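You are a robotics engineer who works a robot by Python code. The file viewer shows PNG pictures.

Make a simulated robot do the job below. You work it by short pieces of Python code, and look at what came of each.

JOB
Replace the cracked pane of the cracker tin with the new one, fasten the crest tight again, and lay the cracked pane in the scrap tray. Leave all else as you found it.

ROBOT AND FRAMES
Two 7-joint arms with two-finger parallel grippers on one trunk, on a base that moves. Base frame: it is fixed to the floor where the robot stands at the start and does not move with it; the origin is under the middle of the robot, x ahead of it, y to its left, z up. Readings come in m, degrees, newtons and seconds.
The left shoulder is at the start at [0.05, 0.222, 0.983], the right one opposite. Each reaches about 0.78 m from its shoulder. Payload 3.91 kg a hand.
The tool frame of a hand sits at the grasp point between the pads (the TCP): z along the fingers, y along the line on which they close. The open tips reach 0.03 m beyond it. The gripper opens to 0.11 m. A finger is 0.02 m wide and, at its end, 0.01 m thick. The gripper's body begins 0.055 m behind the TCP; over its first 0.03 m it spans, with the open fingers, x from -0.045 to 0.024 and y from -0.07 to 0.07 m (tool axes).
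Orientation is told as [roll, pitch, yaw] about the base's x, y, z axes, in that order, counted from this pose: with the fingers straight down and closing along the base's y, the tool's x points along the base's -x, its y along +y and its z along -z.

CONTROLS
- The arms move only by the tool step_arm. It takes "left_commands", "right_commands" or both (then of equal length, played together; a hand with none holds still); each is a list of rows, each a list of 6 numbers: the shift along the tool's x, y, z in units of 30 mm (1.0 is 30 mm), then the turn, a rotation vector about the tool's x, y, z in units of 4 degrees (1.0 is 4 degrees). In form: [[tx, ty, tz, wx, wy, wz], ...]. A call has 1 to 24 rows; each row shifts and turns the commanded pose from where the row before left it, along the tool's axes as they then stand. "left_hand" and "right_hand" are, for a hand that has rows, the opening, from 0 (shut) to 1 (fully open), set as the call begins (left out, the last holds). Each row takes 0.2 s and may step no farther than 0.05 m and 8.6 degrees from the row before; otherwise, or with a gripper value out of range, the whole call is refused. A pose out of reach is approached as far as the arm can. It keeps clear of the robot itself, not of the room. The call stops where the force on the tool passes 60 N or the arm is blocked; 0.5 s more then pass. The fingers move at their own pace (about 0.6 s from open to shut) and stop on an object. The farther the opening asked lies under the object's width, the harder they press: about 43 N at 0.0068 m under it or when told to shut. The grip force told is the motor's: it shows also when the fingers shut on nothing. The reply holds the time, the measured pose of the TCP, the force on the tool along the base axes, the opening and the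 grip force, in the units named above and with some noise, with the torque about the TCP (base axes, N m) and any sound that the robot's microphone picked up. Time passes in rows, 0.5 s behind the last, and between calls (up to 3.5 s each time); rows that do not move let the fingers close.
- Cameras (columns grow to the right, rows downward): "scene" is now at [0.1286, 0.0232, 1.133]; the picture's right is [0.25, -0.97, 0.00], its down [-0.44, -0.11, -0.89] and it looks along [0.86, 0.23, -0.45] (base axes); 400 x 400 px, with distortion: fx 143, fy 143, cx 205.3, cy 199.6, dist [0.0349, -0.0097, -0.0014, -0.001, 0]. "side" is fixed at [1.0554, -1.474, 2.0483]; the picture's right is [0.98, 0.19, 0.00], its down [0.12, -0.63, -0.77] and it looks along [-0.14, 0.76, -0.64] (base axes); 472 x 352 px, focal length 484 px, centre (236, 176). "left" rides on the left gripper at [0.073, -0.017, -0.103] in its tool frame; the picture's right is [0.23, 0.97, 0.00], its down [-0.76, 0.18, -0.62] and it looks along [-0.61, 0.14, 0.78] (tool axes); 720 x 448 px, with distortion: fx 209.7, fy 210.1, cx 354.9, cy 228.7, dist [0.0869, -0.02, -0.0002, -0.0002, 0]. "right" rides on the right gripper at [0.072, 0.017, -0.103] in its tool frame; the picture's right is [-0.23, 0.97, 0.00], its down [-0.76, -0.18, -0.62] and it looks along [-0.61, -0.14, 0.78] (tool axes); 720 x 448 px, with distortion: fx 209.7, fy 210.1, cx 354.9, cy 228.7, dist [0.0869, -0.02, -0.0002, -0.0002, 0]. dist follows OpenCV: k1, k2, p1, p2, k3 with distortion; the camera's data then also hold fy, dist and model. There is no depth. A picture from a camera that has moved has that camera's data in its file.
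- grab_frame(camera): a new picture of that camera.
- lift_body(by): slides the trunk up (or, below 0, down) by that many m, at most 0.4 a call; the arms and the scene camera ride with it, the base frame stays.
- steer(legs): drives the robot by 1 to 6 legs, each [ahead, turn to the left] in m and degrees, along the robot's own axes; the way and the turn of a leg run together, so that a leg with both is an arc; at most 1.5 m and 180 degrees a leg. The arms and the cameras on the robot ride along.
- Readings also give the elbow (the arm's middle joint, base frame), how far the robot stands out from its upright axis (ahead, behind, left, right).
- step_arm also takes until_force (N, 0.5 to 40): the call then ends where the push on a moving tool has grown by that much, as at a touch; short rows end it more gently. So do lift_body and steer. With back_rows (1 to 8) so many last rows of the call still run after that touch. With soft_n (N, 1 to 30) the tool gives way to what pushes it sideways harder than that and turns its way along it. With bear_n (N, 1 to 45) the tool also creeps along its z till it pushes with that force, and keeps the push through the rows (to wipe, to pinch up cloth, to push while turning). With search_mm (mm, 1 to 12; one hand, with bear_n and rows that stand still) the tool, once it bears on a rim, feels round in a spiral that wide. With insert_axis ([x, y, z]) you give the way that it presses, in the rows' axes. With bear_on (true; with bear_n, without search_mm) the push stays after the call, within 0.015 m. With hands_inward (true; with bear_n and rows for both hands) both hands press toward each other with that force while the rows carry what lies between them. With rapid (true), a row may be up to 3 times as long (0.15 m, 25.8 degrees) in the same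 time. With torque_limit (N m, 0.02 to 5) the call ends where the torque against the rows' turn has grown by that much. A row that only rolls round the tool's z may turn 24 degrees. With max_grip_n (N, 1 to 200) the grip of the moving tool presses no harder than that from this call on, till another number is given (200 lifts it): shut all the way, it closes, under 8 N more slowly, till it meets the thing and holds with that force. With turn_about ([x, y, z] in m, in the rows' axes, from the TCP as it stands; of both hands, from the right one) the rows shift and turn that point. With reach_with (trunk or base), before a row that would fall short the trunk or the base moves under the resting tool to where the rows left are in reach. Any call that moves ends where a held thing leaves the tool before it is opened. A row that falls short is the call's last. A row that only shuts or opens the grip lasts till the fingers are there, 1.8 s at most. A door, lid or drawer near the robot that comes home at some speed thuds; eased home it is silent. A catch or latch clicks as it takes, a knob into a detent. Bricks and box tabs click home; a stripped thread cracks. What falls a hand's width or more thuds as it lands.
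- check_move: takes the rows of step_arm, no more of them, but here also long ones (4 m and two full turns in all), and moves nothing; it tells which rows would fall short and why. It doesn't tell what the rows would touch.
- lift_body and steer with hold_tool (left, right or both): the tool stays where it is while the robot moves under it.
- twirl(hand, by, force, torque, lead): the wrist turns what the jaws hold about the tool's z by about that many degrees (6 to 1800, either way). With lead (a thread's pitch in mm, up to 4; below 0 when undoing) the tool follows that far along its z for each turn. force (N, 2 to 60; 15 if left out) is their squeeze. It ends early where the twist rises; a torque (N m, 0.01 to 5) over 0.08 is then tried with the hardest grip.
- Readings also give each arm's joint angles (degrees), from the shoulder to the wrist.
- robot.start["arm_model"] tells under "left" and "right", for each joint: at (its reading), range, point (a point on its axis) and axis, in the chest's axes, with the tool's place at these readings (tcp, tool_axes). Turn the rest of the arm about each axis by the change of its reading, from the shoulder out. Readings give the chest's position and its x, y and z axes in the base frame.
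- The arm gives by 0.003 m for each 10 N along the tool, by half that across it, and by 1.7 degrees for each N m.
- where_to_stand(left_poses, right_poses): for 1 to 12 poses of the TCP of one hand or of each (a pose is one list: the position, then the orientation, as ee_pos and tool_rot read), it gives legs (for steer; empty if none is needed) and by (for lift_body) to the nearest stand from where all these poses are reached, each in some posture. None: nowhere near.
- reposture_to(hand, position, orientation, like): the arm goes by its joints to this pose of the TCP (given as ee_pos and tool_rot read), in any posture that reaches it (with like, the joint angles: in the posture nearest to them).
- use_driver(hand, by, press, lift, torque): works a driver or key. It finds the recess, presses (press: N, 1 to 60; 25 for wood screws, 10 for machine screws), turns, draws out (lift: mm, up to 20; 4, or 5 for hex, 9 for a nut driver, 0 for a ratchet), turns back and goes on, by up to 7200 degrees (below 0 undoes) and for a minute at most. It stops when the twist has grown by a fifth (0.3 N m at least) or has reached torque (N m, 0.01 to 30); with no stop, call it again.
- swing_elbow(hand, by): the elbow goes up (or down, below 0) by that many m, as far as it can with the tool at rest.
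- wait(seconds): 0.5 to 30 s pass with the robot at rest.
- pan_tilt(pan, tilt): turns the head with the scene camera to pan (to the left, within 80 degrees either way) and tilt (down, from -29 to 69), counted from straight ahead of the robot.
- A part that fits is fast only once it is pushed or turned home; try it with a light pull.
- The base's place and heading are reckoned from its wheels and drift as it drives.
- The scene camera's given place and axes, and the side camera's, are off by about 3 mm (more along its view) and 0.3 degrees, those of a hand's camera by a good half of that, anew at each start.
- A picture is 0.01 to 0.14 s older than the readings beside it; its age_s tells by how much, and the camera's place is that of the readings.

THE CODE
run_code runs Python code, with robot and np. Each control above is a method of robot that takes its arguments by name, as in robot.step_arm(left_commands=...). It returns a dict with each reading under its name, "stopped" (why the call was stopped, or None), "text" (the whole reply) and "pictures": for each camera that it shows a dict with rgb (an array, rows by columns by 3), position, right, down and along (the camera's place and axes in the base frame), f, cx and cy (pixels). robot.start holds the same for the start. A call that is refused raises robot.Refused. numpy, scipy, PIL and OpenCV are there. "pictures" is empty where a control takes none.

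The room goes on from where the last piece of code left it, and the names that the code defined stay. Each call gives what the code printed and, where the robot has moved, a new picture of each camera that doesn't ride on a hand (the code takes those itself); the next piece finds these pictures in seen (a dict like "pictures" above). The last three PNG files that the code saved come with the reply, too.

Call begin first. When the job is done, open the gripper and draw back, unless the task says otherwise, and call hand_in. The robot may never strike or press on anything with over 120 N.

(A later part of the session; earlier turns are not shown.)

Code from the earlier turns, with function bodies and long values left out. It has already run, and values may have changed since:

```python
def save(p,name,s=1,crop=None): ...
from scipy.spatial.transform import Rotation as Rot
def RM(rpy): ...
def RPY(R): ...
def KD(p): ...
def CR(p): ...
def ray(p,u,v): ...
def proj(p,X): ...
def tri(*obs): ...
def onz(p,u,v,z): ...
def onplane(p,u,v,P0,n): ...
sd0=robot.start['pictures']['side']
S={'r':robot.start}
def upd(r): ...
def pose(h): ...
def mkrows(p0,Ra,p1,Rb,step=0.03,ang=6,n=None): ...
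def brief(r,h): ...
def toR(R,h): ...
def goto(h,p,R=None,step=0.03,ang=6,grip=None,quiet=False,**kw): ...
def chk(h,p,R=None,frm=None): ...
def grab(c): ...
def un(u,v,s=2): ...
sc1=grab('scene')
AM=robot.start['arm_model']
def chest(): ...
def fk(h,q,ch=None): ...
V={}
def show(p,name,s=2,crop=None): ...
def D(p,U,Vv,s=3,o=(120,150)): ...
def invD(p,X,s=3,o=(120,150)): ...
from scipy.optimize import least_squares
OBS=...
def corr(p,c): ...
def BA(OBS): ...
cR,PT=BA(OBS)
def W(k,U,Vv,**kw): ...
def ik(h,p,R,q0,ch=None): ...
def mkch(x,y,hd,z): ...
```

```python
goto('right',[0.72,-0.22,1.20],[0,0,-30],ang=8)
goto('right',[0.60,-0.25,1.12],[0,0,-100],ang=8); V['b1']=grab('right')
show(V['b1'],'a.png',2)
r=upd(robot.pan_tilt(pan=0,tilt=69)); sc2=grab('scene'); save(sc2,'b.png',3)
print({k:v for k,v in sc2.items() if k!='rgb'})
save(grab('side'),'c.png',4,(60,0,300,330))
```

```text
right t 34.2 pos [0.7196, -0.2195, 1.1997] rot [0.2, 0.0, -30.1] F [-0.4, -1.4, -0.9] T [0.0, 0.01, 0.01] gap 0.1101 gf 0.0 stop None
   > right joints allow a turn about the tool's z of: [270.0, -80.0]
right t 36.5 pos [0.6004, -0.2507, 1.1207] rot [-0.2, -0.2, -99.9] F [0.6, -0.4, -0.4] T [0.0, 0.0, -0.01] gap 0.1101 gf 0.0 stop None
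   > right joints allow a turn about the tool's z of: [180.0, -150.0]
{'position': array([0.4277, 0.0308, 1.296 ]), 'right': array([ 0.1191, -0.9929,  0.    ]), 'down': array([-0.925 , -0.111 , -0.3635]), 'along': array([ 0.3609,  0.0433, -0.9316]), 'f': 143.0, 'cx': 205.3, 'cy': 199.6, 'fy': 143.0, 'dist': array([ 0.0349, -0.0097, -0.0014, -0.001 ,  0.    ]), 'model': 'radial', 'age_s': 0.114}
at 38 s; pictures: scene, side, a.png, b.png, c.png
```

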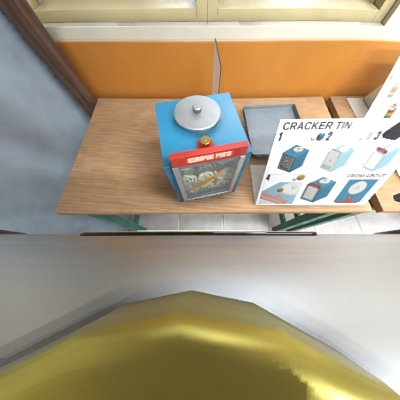

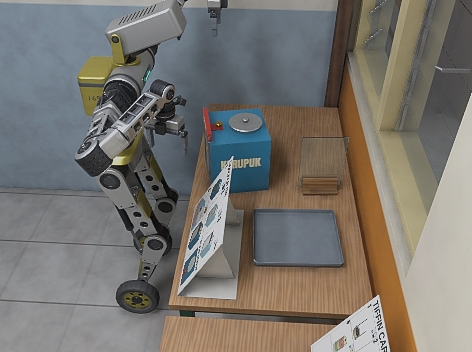

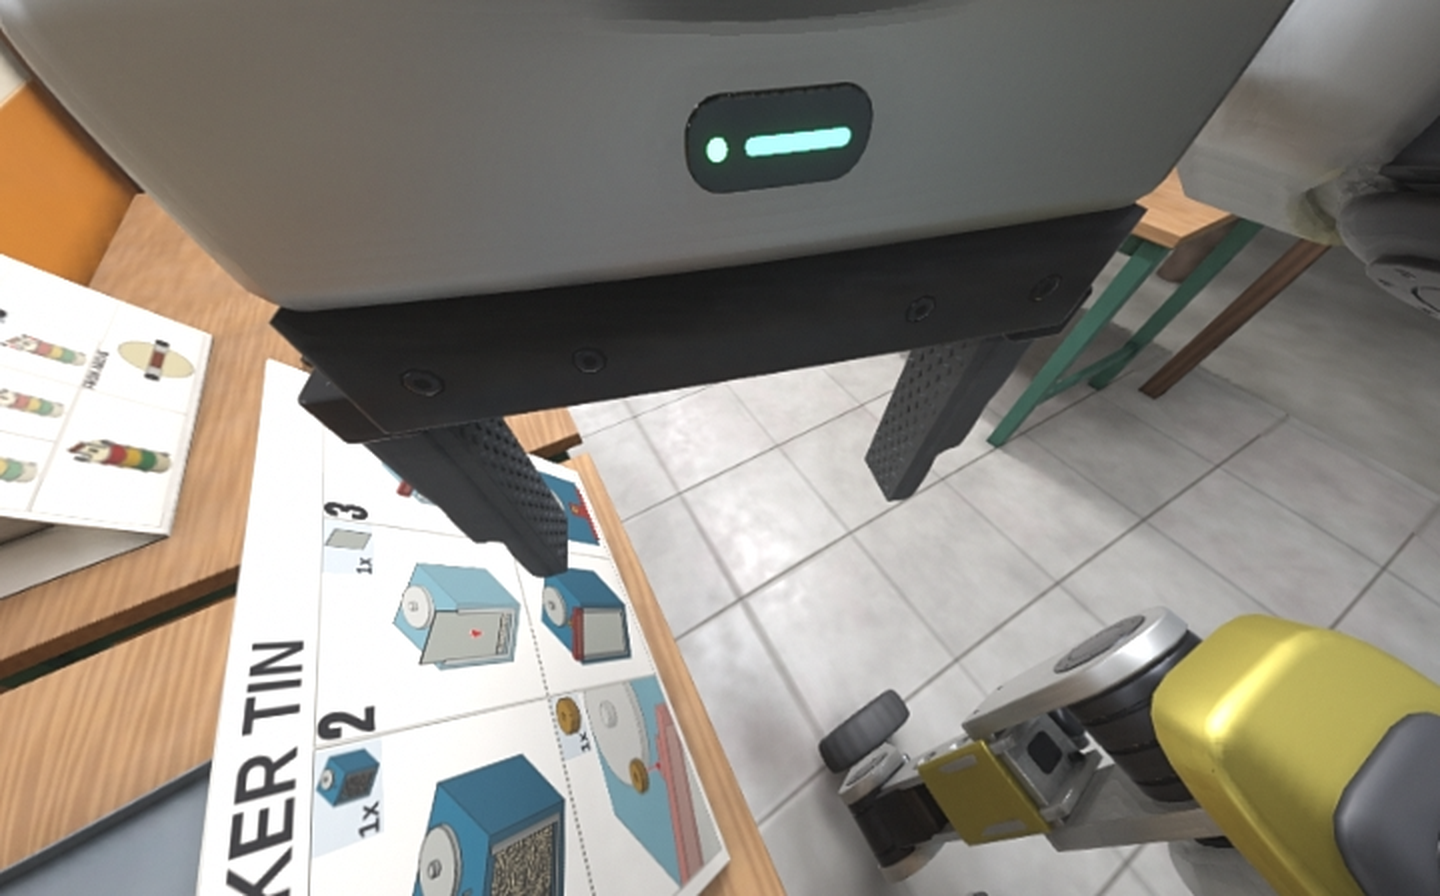

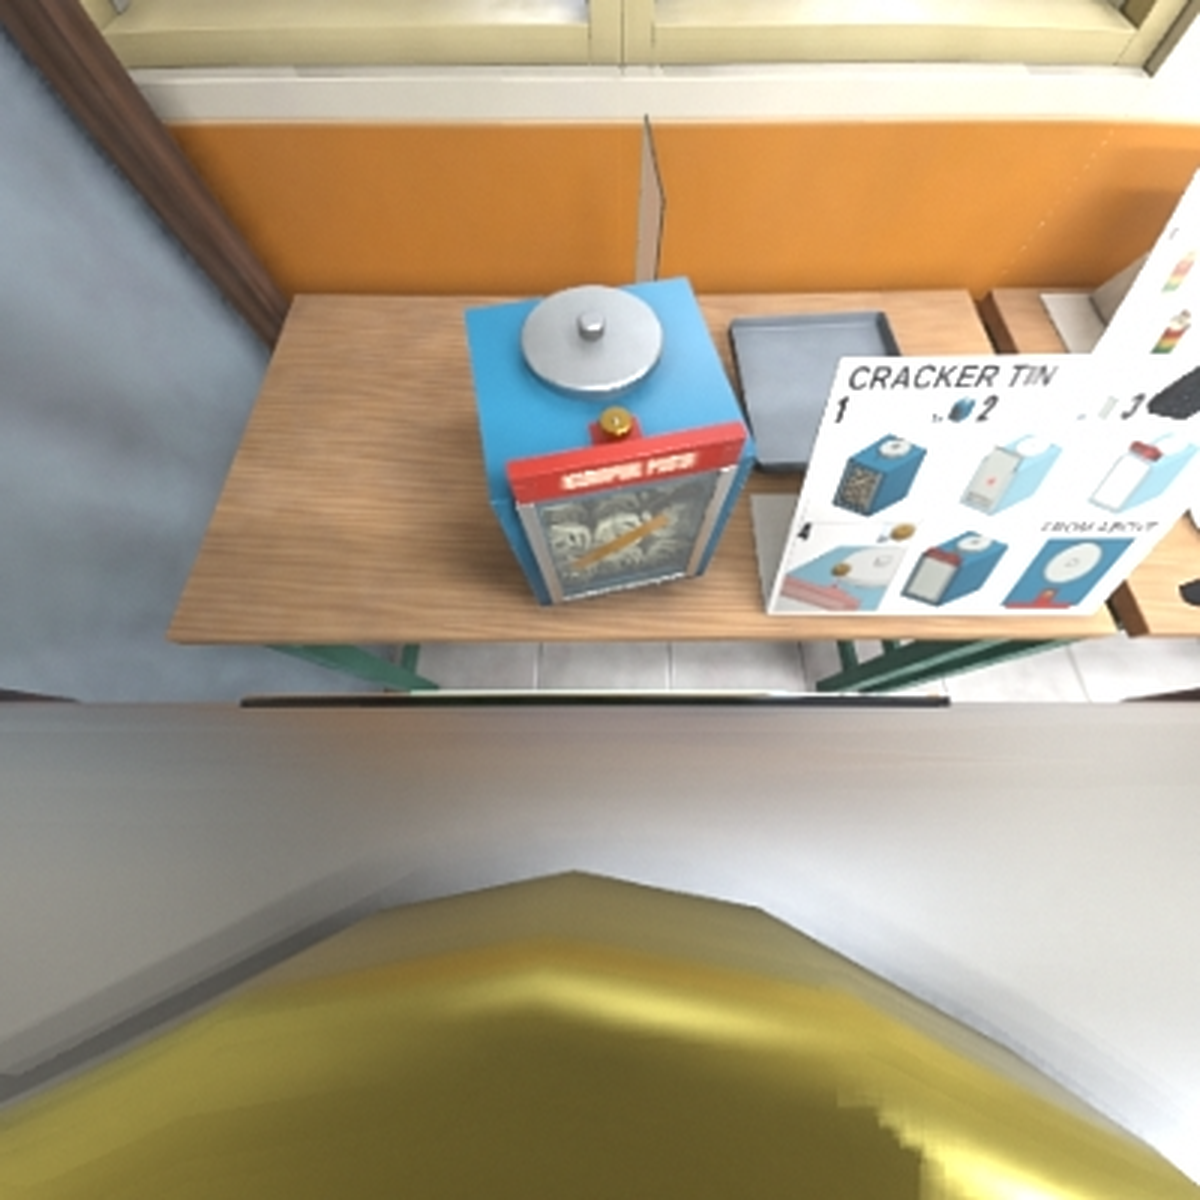

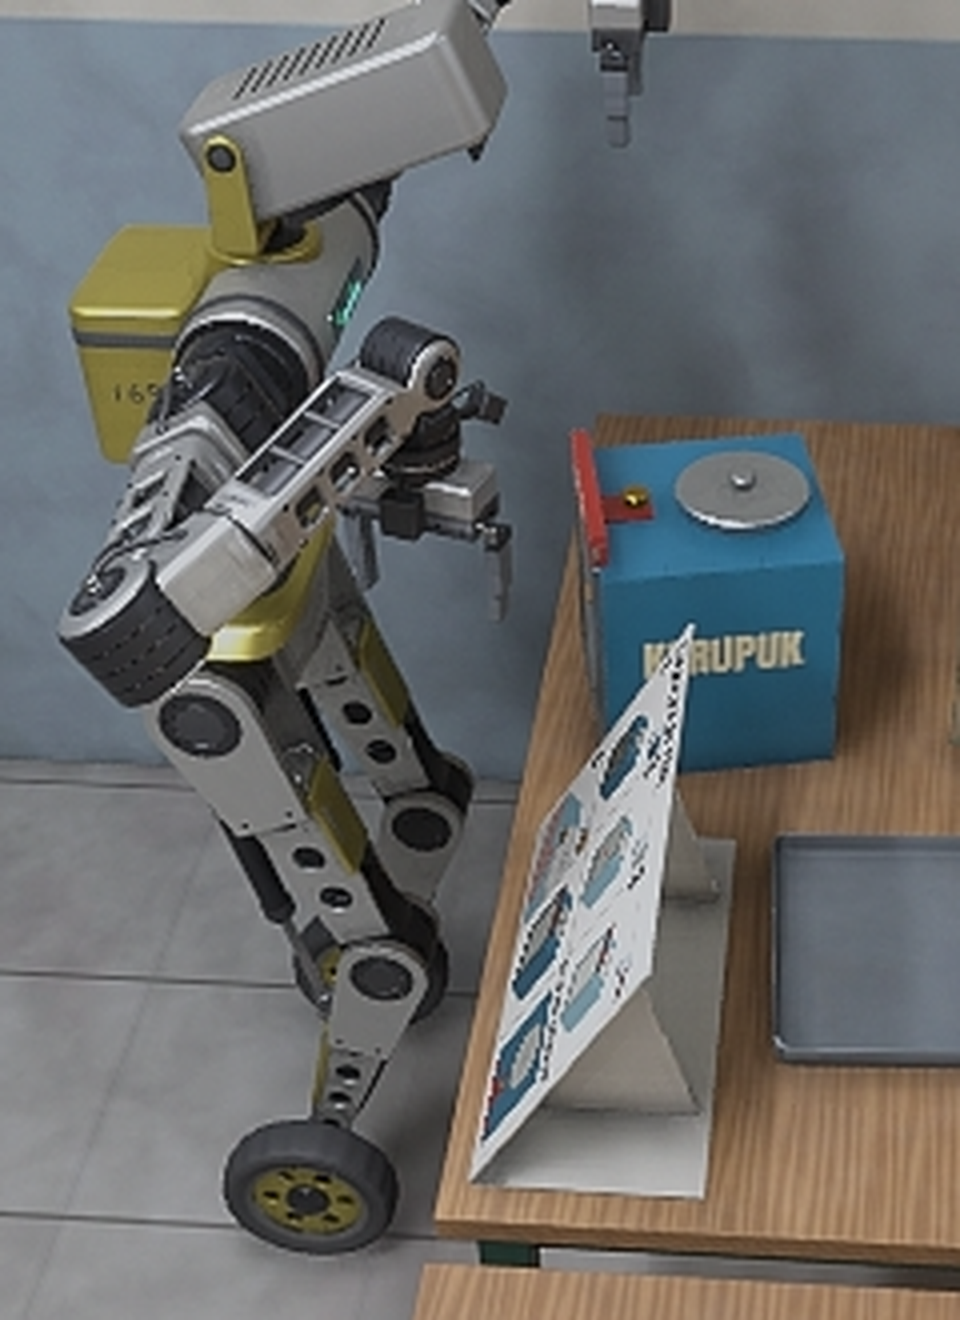

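```python
r=upd(robot.pan_tilt(pan=0,tilt=15))
c,C=chest()
for nm,(U,Vv) in dict(pelvis=(275,640),thigh1=(280,745),thigh2=(328,775),thigh3=(366,850),knee=(432,975),hip=(186,722),kneec=(380,972)).items():
    for yy in (-0.13,-0.19):
        X=onplane(sd0,60+U/4,Vv/4,c+C[:,1]*yy,C[:,1]); print(nm,yy,(C.T@(X-c*[1,1,0])).round(3),end=' ; ')
    print()
e1=onz(sc2,168/3,640/3,0.737);e2=onz(sc2,1113/3,636/3,0.737); print(e1,e2,C.T@(e1-c),C.T@(e2-c))
def seeds(h):
    return [S['r'][h+'_joint angles']]
for x in (0.42,0.46):
  ch=mkch(x,0.03,7,1.21)
  for pit in (-15,-25):
    q=[100,20,-90,60,-90,80,-150]
    for nm,p,R in [('new',[1.10,0.062,1.005],[0,pit,12]),('newup',[1.10,0.062,1.07],[0,pit,12]),('hi',[0.85,-0.05,1.30],[0,pit,60]),('out',[0.655,0.04,1.28],[0,pit,108.5]),('in',[0.655,0.04,1.02],[0,pit,108.5])]:
        q,e=ik('right',np.array(p),R,q,ch); print(x,pit,nm,q.round(0),round(e,1),fk('right',q,ch)[2][3].round(2))
```

```text
pelvis -0.13 [ 0.028 -0.13   0.91 ] ; pelvis -0.19 [ 0.05  -0.19   0.957] ; 
thigh1 -0.13 [ 0.014 -0.13   0.775] ; thigh1 -0.19 [ 0.036 -0.19   0.828] ; 
thigh2 -0.13 [ 0.058 -0.13   0.738] ; thigh2 -0.19 [ 0.078 -0.19   0.792] ; 
thigh3 -0.13 [ 0.086 -0.13   0.634] ; thigh3 -0.19 [ 0.105 -0.19   0.693] ; 
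knee -0.13 [ 0.138 -0.13   0.445] ; knee -0.19 [ 0.155 -0.19   0.512] ; 
hip -0.13 [-0.078 -0.13   0.8  ] ; hip -0.19 [-0.052 -0.19   0.852] ; 
kneec -0.13 [ 0.08  -0.13   0.446] ; kneec -0.19 [ 0.099 -0.19   0.512] ; 
[0.5158 0.6329 0.737 ] [ 0.6691 -0.6011  0.737 ] [ 0.2547  0.5885 -0.4654] [ 0.2613 -0.6549 -0.4654]
0.42 -15 new [  88.  -12.  -90.    8.  -95.   70. -164.] 11.6 [ 0.77 -0.07  1.2 ]
0.42 -15 newup [  94.  -12.  -83.    8. -100.   77. -165.] 12.2 [ 0.77 -0.07  1.23]
0.42 -15 hi [ 115.   36.  -69.   92.  -69.  108. -168.] 0.0 [ 0.74 -0.32  1.32]
0.42 -15 out [ 110.   19.  -53.  113.  -54.  103. -172.] 0.0 [ 0.77 -0.23  1.32]
0.42 -15 in [  84.   28.  -87.  138.  -95.   79. -172.] 0.0 [ 0.78 -0.27  1.18]
0.42 -25 new [  88.   -1.  -96.   32.  -99.   64. -149.] 0.0 [ 0.79 -0.12  1.2 ]
0.42 -25 newup [  95.   -1.  -94.   32.  -96.   70. -150.] 0.0 [ 0.79 -0.12  1.23]
0.42 -25 hi [ 114.   43.  -70.   98.  -69.   97. -168.] 0.0 [ 0.73 -0.35  1.31]
0.42 -25 out [ 103.   23.  -48.  117.  -56.   98. -172.] 0.0 [ 0.78 -0.25  1.29]
0.42 -25 in [ 120.   27. -121.  141.  -90.   35. -172.] 4.2 [ 0.75 -0.27  1.34]
0.46 -15 new [  89.    1.  -95.   38.  -94.   74. -147.] 0.0 [ 0.83 -0.13  1.21]
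0.46 -15 newup [  96.    0.  -93.   37.  -92.   80. -148.] 0.0 [ 0.83 -0.13  1.24]
0.46 -15 hi [ 117.   39.  -69.  100.  -64.  107. -161.] 0.0 [ 0.77 -0.33  1.33]
0.46 -15 out [ 117.   20.  -57.  118.  -48.   96. -168.] 0.0 [ 0.8  -0.24  1.35]
0.46 -15 in [  87.   23.  -89.  143.  -97.   78. -161.] 0.0 [ 0.83 -0.25  1.19]
0.46 -25 new [  90.    9.  -97.   55. -104.   66. -134.] 0.0 [ 0.83 -0.17  1.21]
0.46 -25 newup [  96.    9.  -94.   55. -100.   72. -136.] 0.0 [ 0.83 -0.17  1.24]
0.46 -25 hi [ 115.   45.  -66.  106.  -66.   98. -161.] 0.0 [ 0.76 -0.35  1.31]
0.46 -25 out [ 113.   26.  -55.  122.  -49.   88. -170.] 0.0 [ 0.8  -0.27  1.33]
0.46 -25 in [  98.   30. -101.  144.  -96.   56. -167.] 8.1 [ 0.82 -0.28  1.24]
at 39 s; pictures: scene, side
```

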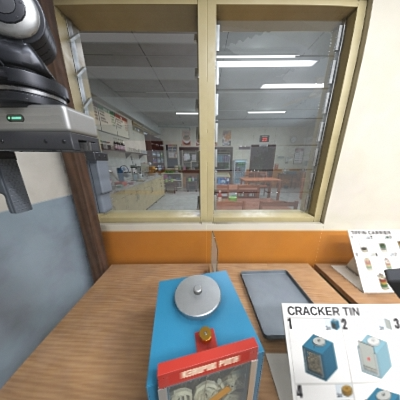

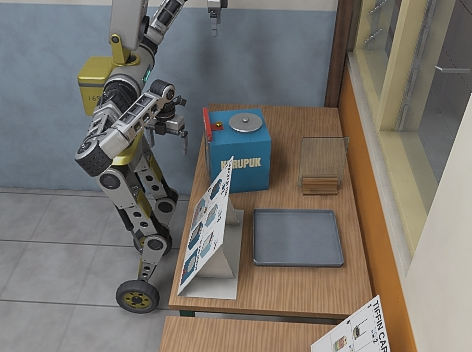

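```python
goto('left',[0.68,0.10,1.11],[0,0,18]); V['l1']=grab('left')
goto('left',[0.69,0.06,1.09],[0,0,-72],ang=8); V['l2']=grab('left')
goto('left',[0.675,0.135,1.055],[0,-38,-72],ang=8); V['l3']=grab('left')
for k,n in zip(['l1','l2','l3'],'abc'): show(V[k],n+'.png',3,(120,150,600,448))
print(S['r']['left_joint angles'])
```

```text
left t 42.0 pos [0.6807, 0.0993, 1.1113] rot [0.0, 0.0, 17.9] F [0.7, 0.0, -0.8] T [0.01, 0.0, 0.02] gap 0.11 gf 0.1 stop None
   > left joints allow a turn about the tool's z of: [270.0, -110.0]
left t 45.0 pos [0.6897, 0.0614, 1.0878] rot [-0.2, 0.0, -71.7] F [0.0, -0.3, 0.1] T [0.01, -0.02, 0.0] gap 0.11 gf 0.0 stop None
   > left joints allow a turn about the tool's z of: [180.0, -200.0]
left t 46.5 pos [0.6739, 0.1351, 1.0551] rot [0.7, -38.1, -72.7] F [-0.6, -0.9, 0.5] T [0.03, -0.01, 0.01] gap 0.11 gf 0.1 stop None
   > left joints allow a turn about the tool's z of: [160.0, -180.0]
[96.8, 56.7, -97.1, 130.6, 95.6, -48.5, -6.9]
at 46 s; pictures: scene, side, a.png, b.png, c.png
```

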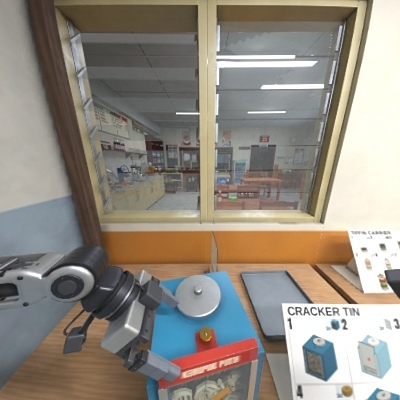

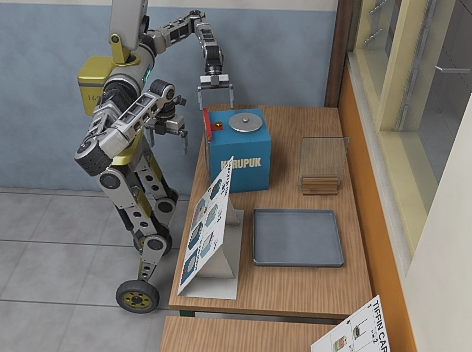

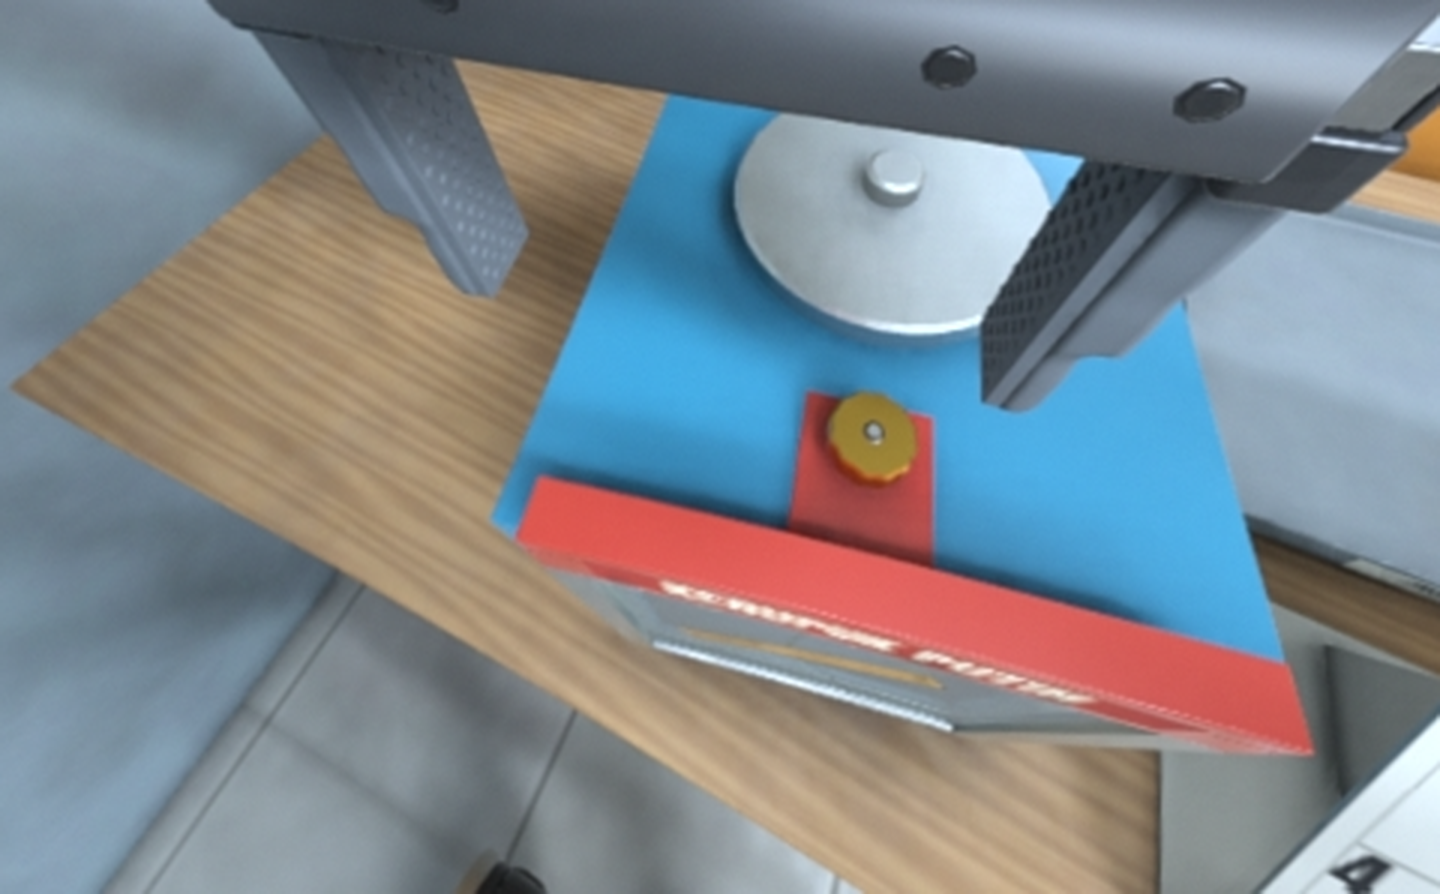

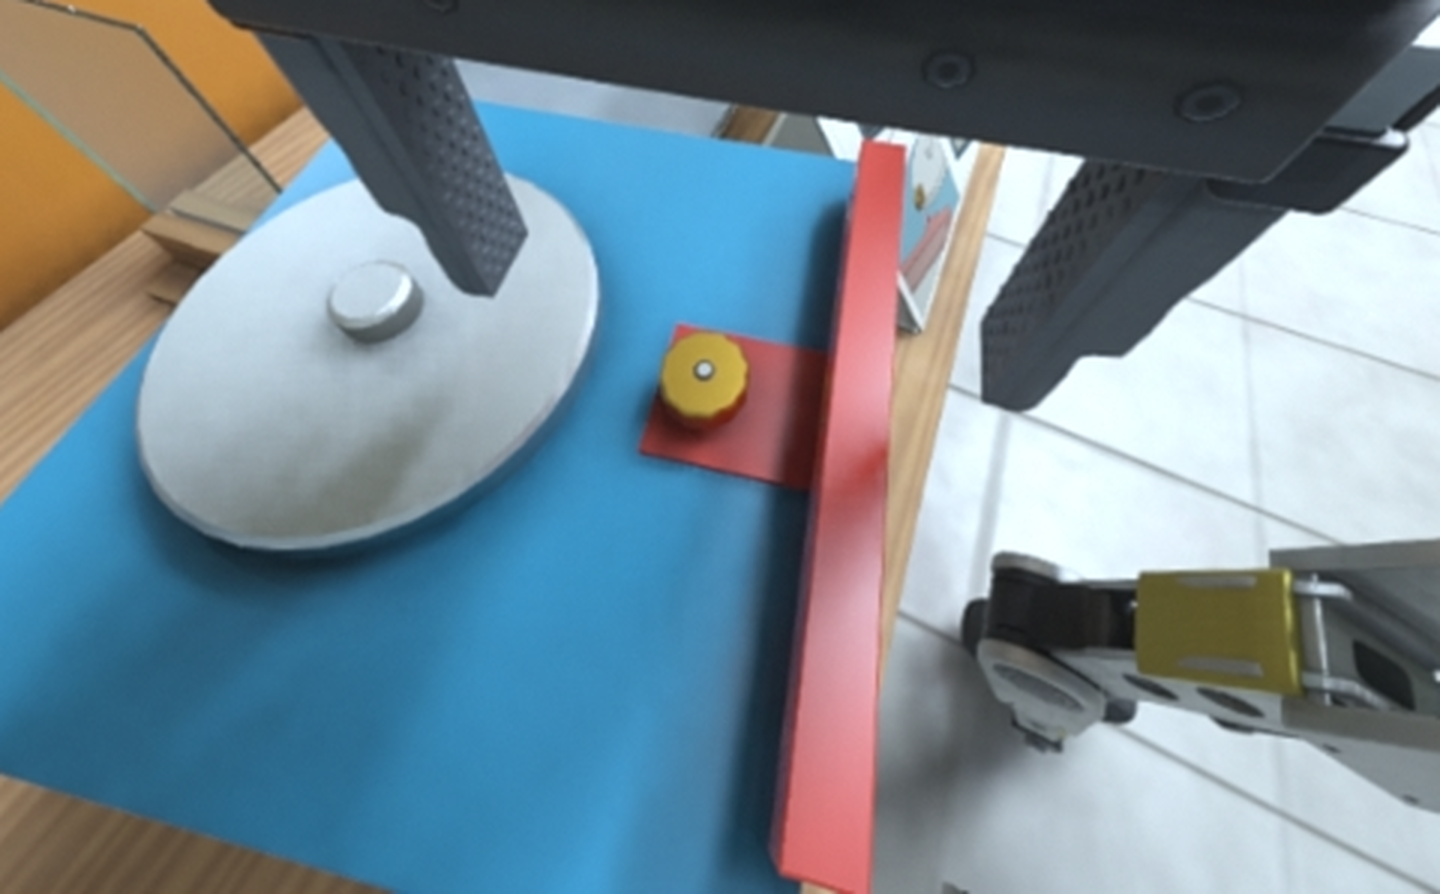

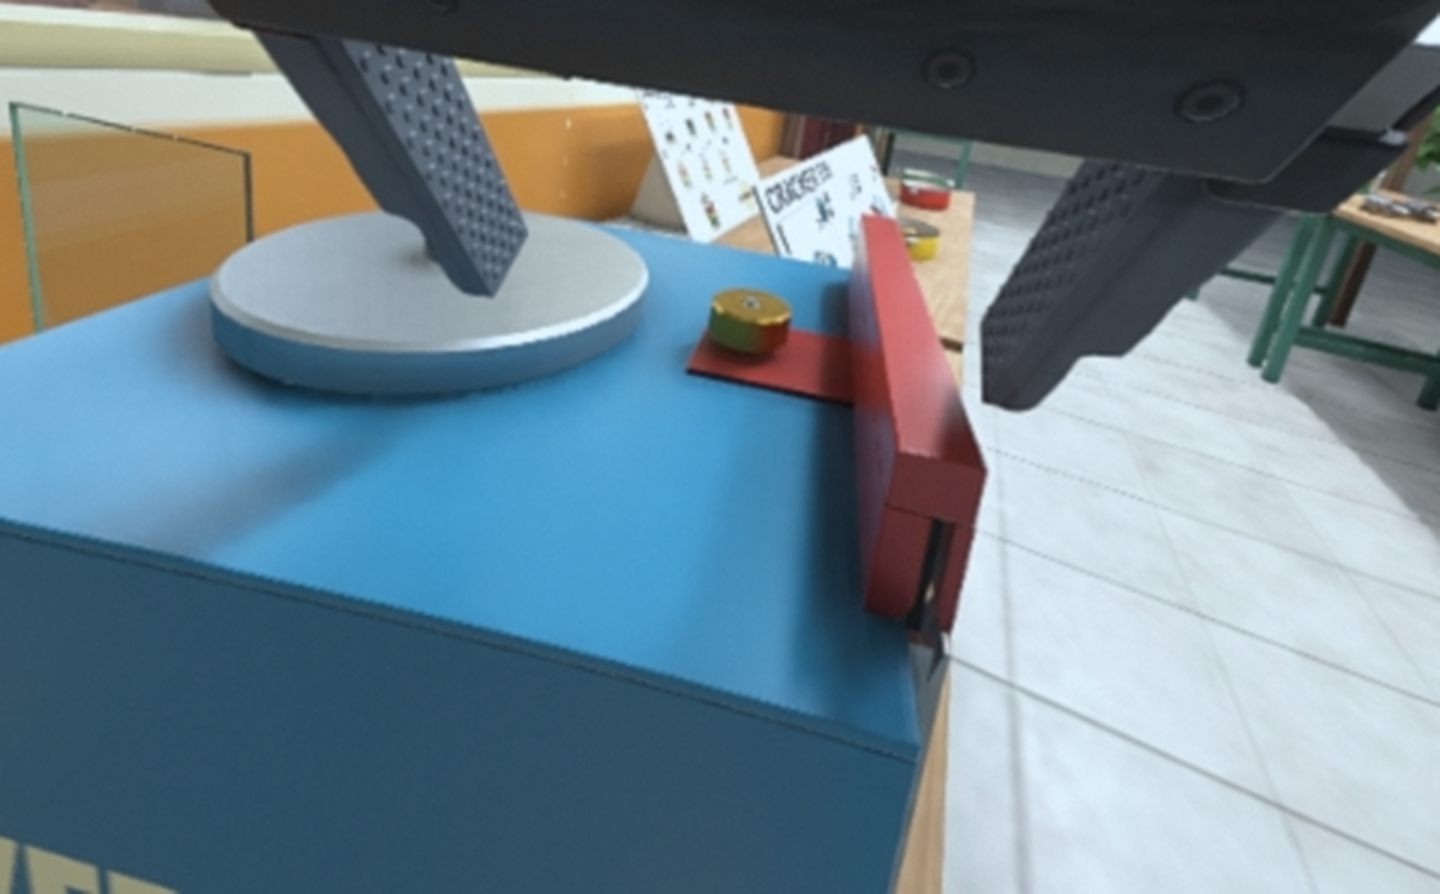

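```python
OBS['stud']+=[('l1',874,431),('l2',703,369),('l3',750,299)]
OBS['tabL']+=[('l1',808,391),('l2',639,453),('l3',687,368)]
OBS['tabR']+=[('l1',933,417),('l2',678,324)]
OBS['crFL']+=[('l1',516,541),('l3',987,468)]
OBS['crBL']+=[('l1',539,476),('l2',782,871),('l3',896,453)]
OBS['crFR']=[('t3',806,157),('t4',418,398),('l1',1314,754),('l2',905,146),('l3',894,219)]
OBS['crBR']+=[('l1',1286,664),('l2',863,140),('l3',863,214)]
OBS['tinFL']+=[('l1',492,521),('l3',920,750)]
OBS['npNT']=[('p3',499,375),('l2',141,28),('l3',248,153)]
OBS['npFT']=[('p3',573,189),('l3',12,104)]
OBS['npNB']=[('p1',622,553),('p2',552,499),('p3',601,721)]
CAM={k:('left' if k.startswith('l') else 'right') for k in V}
def BA2(OBS,verbose=True):
    names=list(OBS); vs=sorted({o[0] for n in names for o in OBS[n]})
    X0=np.array([tri(*[D(V[v],a,b) for v,a,b in OBS[n]])[0] for n in names]); m=12+6*len(vs)
    def res(x,pr=False):
        c={'right':x[:6],'left':x[6:12]};dv=x[12:m].reshape(-1,6);X=x[m:].reshape(-1,3);o=[]
        P={v:corr(V[v],c['left' if v.startswith('l') else 'right']+dv[i]) for i,v in enumerate(vs)}
        for n,Xi in zip(names,X):
            for v,a,b in OBS[n]:
                e=invD(P[v],Xi)[0]-[a,b]; o+=list(e/1.2)
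                if pr and np.abs(e).max()>2.5: print('  ',n,v,e.round(1))
        for cc in c.values(): o+=list(cc[:3]/0.0018)+list(cc[3:]/np.radians(0.2))
        o+=list((dv[:,:3]/0.0004).ravel())+list((dv[:,3:]/np.radians(0.1)).ravel())
        return np.array(o)
    s=least_squares(res,np.r_[np.zeros(m),X0.ravel()],x_scale=1e-3,loss='soft_l1',f_scale=2)
    res(s.x,verbose)
    print('camR',s.x[:3]*1000,np.degrees(s.x[3:6]),'camL',s.x[6:9]*1000,np.degrees(s.x[9:12]),'cost',s.cost,len(s.fun))
    return s.x[:6],s.x[6:12],dict(zip(names,s.x[m:].reshape(-1,3)))
cR,cL,PT=BA2(OBS)
for k,v in PT.items(): print(k,v)
for a,b in [('crFL','crFR'),('crBL','crBR'),('tinFL','tinFR'),('tabL','tabR'),('npFT','npNT')]:
    d=PT[a]-PT[b]; print(a,np.linalg.norm(d),np.degrees(np.arctan2(-d[0],d[1])),(PT[a]+PT[b])/2)
def W(k,U,Vv,**kw): return D(corr(V[k],cL if k.startswith('l') else cR),U,Vv,**kw)
hd=np.radians(18.5); eu=np.array([np.cos(hd),np.sin(hd),0]); ev=np.array([-np.sin(hd),np.cos(hd),0]); ez=np.array([0,0,1.])
O=(PT['tinFL']+PT['tinFR'])/2*[1,1,0]
def T(X): X=np.array(X); return np.array([(X-O)@eu,(X-O)@ev,X[2]]).round(4)
def TI(u,v,z): return O+u*eu+v*ev+z*ez
for k,v in PT.items(): print(k,T(v))
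for uv in [(711,305),(790,312),(750,325),(750,352)]: print('nut',uv,T(onplane(*W('l3',*uv),PT['stud']+(0.014*ev if uv[0]==750 else 0),ev)))
for uv in [(885,505),(975,523),(932,518),(950,520),(905,625),(865,610),(925,630),(948,632)]: print('crest end',uv,T(onplane(*W('l3',*uv),PT['crBL'],ev)))
```

```text
crFR t4 [ -0.5 -19.4]
   crBR l3 [-1.5 -2.7]
camR [-0.7128  1.728  -0.6547] [-0.077   0.2958  0.0339] camL [ 0.6901 -0.629   1.7114] [ 0.1111 -0.212   0.2387] cost 60.30317858036886 188
stud [0.7003 0.0598 1.0112]
tabL [0.708  0.0853 0.9932]
tabR [0.722  0.0444 0.994 ]
crFL [0.6206 0.1303 1.0256]
crBL [0.6352 0.1356 1.0248]
crFR [ 0.6809 -0.0456  1.0241]
crBR [ 0.6943 -0.0387  1.0265]
tinFL [0.6212 0.1536 0.9902]
tinFR [ 0.6949 -0.0625  0.9921]
tinBR [0.9088 0.012  0.9933]
plac [ 0.7947 -0.13    1.0063]
npNT [1.0291 0.043  0.9947]
npFT [1.1996 0.0796 0.9944]
npNB [1.0323 0.0502 0.7488]
crFL 0.18600625682893954 18.930664835462334 [0.6507 0.0423 1.0249]
crBL 0.1840689906544929 18.729866729266607 [0.6648 0.0484 1.0256]
tinFL 0.22825441881677092 18.84135088732025 [0.6581 0.0455 0.9912]
tabL 0.04327262040053762 18.866127475247833 [0.715  0.0649 0.9936]
npFT 0.17432542563450598 -77.87928325185281 [1.1144 0.0613 0.9945]
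stud [0.0445 0.0001 1.0112]
tabL [0.06   0.0219 0.9932]
tabR [ 0.0602 -0.0214  0.994 ]
crFL [-0.0087  0.0923  1.0256]
crBL [0.0069 0.0926 1.0248]
crFR [-0.0073 -0.0937  1.0241]
crBR [ 0.0076 -0.0914  1.0265]
tinFL [-0.0007  0.1141  0.9902]
tinFR [ 0.0007 -0.1141  0.9921]
tinBR [ 0.2271 -0.1113  0.9933]
plac [ 0.0739 -0.2098  1.0063]
npNT [ 0.3511 -0.1201  0.9947]
npFT [ 0.5243 -0.1395  0.9944]
npNB [ 0.3564 -0.1143  0.7488]
nut (711, 305) [0.0579 0.0001 1.0065]
nut (790, 312) [0.031  0.0001 1.0094]
nut (750, 325) [0.0425 0.0141 1.0084]
nut (750, 352) [0.0413 0.0141 0.9993]
crest end (885, 505) [0.0071 0.0926 1.0142]
crest end (975, 523) [-0.0085  0.0926  1.015 ]
crest end (932, 518) [-0.0013  0.0927  1.0139]
crest end (950, 520) [-0.0044  0.0926  1.0144]
crest end (905, 625) [-0.0006  0.0926  0.9908]
crest end (865, 610) [0.007  0.0926 0.9916]
crest end (925, 630) [-0.0042  0.0927  0.9909]
crest end (948, 632) [-0.0081  0.0926  0.9918]
at 46 s; pictures: none, as the robot has not moved
```

```python
hd=np.radians(18.8); eu=np.array([np.cos(hd),np.sin(hd),0]); ev=np.array([-np.sin(hd),np.cos(hd),0])
def fine(h,p,R=None,n=2,**kw):
    for i in range(n):
        p0,Ra=pose(h); Rb=toR(R,h)
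        rows=mkrows(p0,Ra,p,Rb,0.01,3)+[[0]*6]*2
        r=upd(robot.step_arm(**{h+'_commands':rows[:24]},**kw))
        p0,Ra=pose(h)
        if r['stopped'] or (np.linalg.norm(p0-p)<0.0006 and np.degrees(Rot.from_matrix(Ra.T@Rb).magnitude())<0.25): break
    brief(r,h); return r
def rel(h,d,step=0.01,grip=None,pad=0,quiet=False,**kw):
    p0,Ra=pose(h); rows=mkrows(p0,Ra,p0+np.array(d),Ra,step)+[[0]*6]*pad
    a={h+'_commands':rows}
    if grip is not None: a[h+'_hand']=grip
    r=upd(robot.step_arm(**a,**kw))
    if not quiet: brief(r,h); print('   tin:',T(r[h+'_ee_pos']))
    return r
def hold(h,n=4,grip=None,**kw):
    a={h+'_commands':[[0]*6]*n}
    if grip is not None: a[h+'_hand']=grip
    r=upd(robot.step_arm(**a,**kw)); brief(r,h); return r
goto('left',[0.68,0.13,1.09],[0,-20,-72])
goto('left',TI(0.05,0.075,1.07),[0,0,18.8],grip=0.1,ang=8)
fine('left',TI(0.05,0.075,1.032),[0,0,18.8])
rel('left',[0,0,-0.016],step=0.001,until_force=2)
```

```text
left t 47.7 pos [0.681, 0.1306, 1.0904] rot [-0.1, -19.9, -71.8] F [1.3, -0.1, -0.4] T [-0.02, -0.02, -0.04] gap 0.11 gf 0.0 stop None
   > left joints allow a turn about the tool's z of: [170.0, -210.0]
left t 50.5 pos [0.6825, 0.1321, 1.0712] rot [0.1, 0.1, 18.8] F [0.6, -0.1, 0.1] T [-0.03, -0.02, -0.01] gap 0.0111 gf 0.0 stop None
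   > left joints allow a turn about the tool's z of: [270.0, -110.0]
left t 52.5 pos [0.6806, 0.1318, 1.0326] rot [-0.3, -0.2, 18.8] F [-0.4, 0.5, 0.4] T [-0.04, -0.02, -0.02] gap 0.0111 gf 0.0 stop None
   > left joints allow a turn about the tool's z of: [270.0, -100.0]
left t 56.3 pos [0.6795, 0.1329, 1.02] rot [-0.3, -0.2, 18.8] F [0.3, -0.1, 0.3] T [0.0, -0.03, -0.02] gap 0.0111 gf 0.1 stop stopped in row 17 (left hand): the force on the tool changed by as much as was asked; the commanded pose now lies on the row's line, as far along as the tool got
   > left joints allow a turn about the tool's z of: [270.0, -100.0]
   > stopped in row 17 (left hand): the force on the tool changed by as much as was asked; the commanded pose now lies on the row's line, as far along as the tool got
   tin: [0.0484 0.0758 1.02  ]
at 56 s; pictures: scene, side
```

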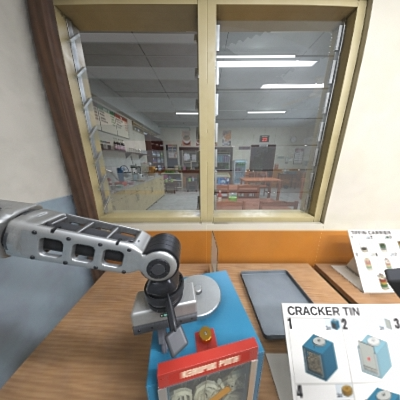

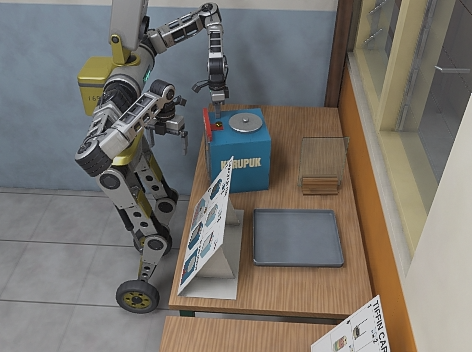

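```python
rel('left',[0,0,0.04],grip=0.42)
a=[];b=[]
for i in range(6):
    r=upd(robot.wait(seconds=0.5)); a.append(r['left_ee_pos']+r['left_tool_rot'] if isinstance(r['left_ee_pos'],list) else np.r_[r['left_ee_pos'],r['left_tool_rot']])
    p=grab('left'); b.append(np.r_[p['position'],p['along']])
print(np.array(a));print(np.array(b)); print(robot.grab_frame(camera='left').keys())
```

```text
left t 57.8 pos [0.6791, 0.1329, 1.0598] rot [-0.4, -0.2, 18.8] F [-0.2, 0.0, -0.9] T [0.02, 0.01, 0.01] gap 0.0459 gf 0.0 stop None
   > left joints allow a turn about the tool's z of: [270.0, -110.0]
   tin: [0.0481 0.0759 1.0598]
[[ 0.6792  0.1328  1.0601 -0.3    -0.2    18.8   ]
 [ 0.6791  0.1328  1.06   -0.3    -0.2    18.8   ]
 [ 0.6791  0.1327  1.06   -0.3    -0.2    18.8   ]
 [ 0.6791  0.1328  1.06   -0.3    -0.2    18.8   ]
 [ 0.6791  0.1328  1.06   -0.3    -0.2    18.8   ]
 [ 0.6791  0.1328  1.06   -0.3    -0.2    18.8   ]]
[[ 0.6162  0.0937  1.1661  0.5347  0.3232 -0.7807]
 [ 0.6161  0.0937  1.166   0.5347  0.3231 -0.7807]
 [ 0.6161  0.0937  1.166   0.5347  0.3231 -0.7808]
 [ 0.6161  0.0937  1.166   0.5347  0.3231 -0.7808]
 [ 0.6161  0.0937  1.166   0.5347  0.3231 -0.7808]
 [ 0.6161  0.0937  1.166   0.5347  0.3231 -0.7808]]
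dict_keys(['stopped', 'text', 'taken', 'pictures'])
at 61 s; pictures: scene, side
```

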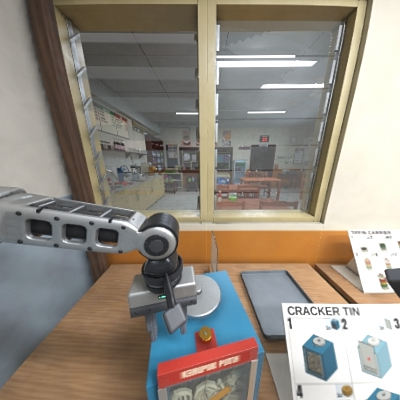

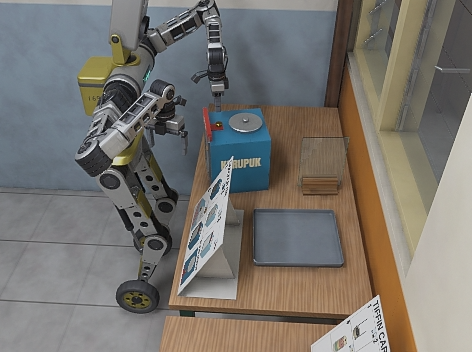

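```python
STUD=PT['stud'].copy()
goto('left',[STUD[0],STUD[1],1.06],[0,0,18.8])
chk('right',[0.66,-0.2,1.12],[0,0,40])
r=goto('right',[0.66,-0.2,1.12],[0,0,40],ang=8)
chk('right',TI(0.03,-0.16,1.07),[0,-40,88])
```

```text
left t 62.0 pos [0.6999, 0.0592, 1.062] rot [0.0, 0.0, 18.7] F [-0.5, 0.7, -0.4] T [-0.01, 0.01, 0.0] gap 0.0459 gf 0.1 stop None
   > left joints allow a turn about the tool's z of: [270.0, -110.0]
every row is in reach
right t 66.0 pos [0.6609, -0.2011, 1.1224] rot [0.1, 0.0, 39.9] F [-0.3, 0.4, 0.4] T [0.03, -0.01, 0.01] gap 0.1101 gf 0.1 stop None
   > right joints allow a turn about the tool's z of: [320.0, -20.0]
right hand would fall short: row 6, 7, 8, 9, 10, 11, 12 (row 6: joint 7 at its end (1 is at the shoulder); short by 0.003 m and 1.0 degrees; another posture of the arm reaches the last pose; with reach_with the robot looks for a place from which the rows are in reach)
at 66 s; pictures: scene, side
```

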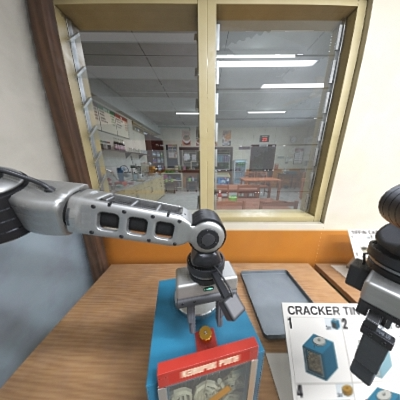

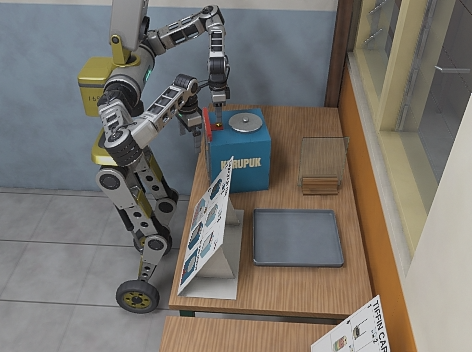

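```python
goto('right',[0.66,-0.2,1.12],[0,0,-80],ang=8)
c=chk('right',TI(0.02,-0.16,1.075),[0,65,-82])
if 'every row' in c['text']: goto('right',TI(0.02,-0.16,1.075),[0,65,-82])
fine('left',[STUD[0],STUD[1],1.04],[0,0,18.8])
rel('left',[0,0,1.0275-pose('left')[0][2]],step=0.003,until_force=3)
V['n1']=grab('right'); save(V['n1'],'a.png',4,(200,0,540,240))
V['ln1']=grab('left'); show(V['ln1'],'b.png',5,(240,180,500,400))
```

```text
right t 69.4 pos [0.6587, -0.1995, 1.1184] rot [0.3, 0.1, -80.0] F [-0.3, -0.8, -0.8] T [0.01, 0.0, 0.01] gap 0.1101 gf 0.0 stop None
   > right joints allow a turn about the tool's z of: [200.0, -140.0]
every row is in reach
right t 72.1 pos [0.7285, -0.1002, 1.074] rot [-0.5, 65.0, -82.2] F [-0.2, -0.3, -0.4] T [0.0, -0.02, 0.01] gap 0.1101 gf 0.2 stop None
   > right joints allow a turn about the tool's z of: [270.0, -100.0]
left t 74.1 pos [0.7019, 0.0603, 1.0407] rot [0.0, -0.1, 19.2] F [-0.9, 0.7, 0.2] T [0.03, -0.01, -0.02] gap 0.0459 gf 0.0 stop None
   > left joints allow a turn about the tool's z of: [270.0, -110.0]
left t 75.5 pos [0.6998, 0.0575, 1.028] rot [0.0, -0.1, 19.2] F [0.1, 0.6, -0.6] T [-0.02, 0.03, 0.01] gap 0.0459 gf 0.0 stop None
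   > left joints allow a turn about the tool's z of: [270.0, -110.0]
   tin: [ 0.0434 -0.0021  1.028 ]
at 76 s; pictures: scene, side, a.png, b.png
```

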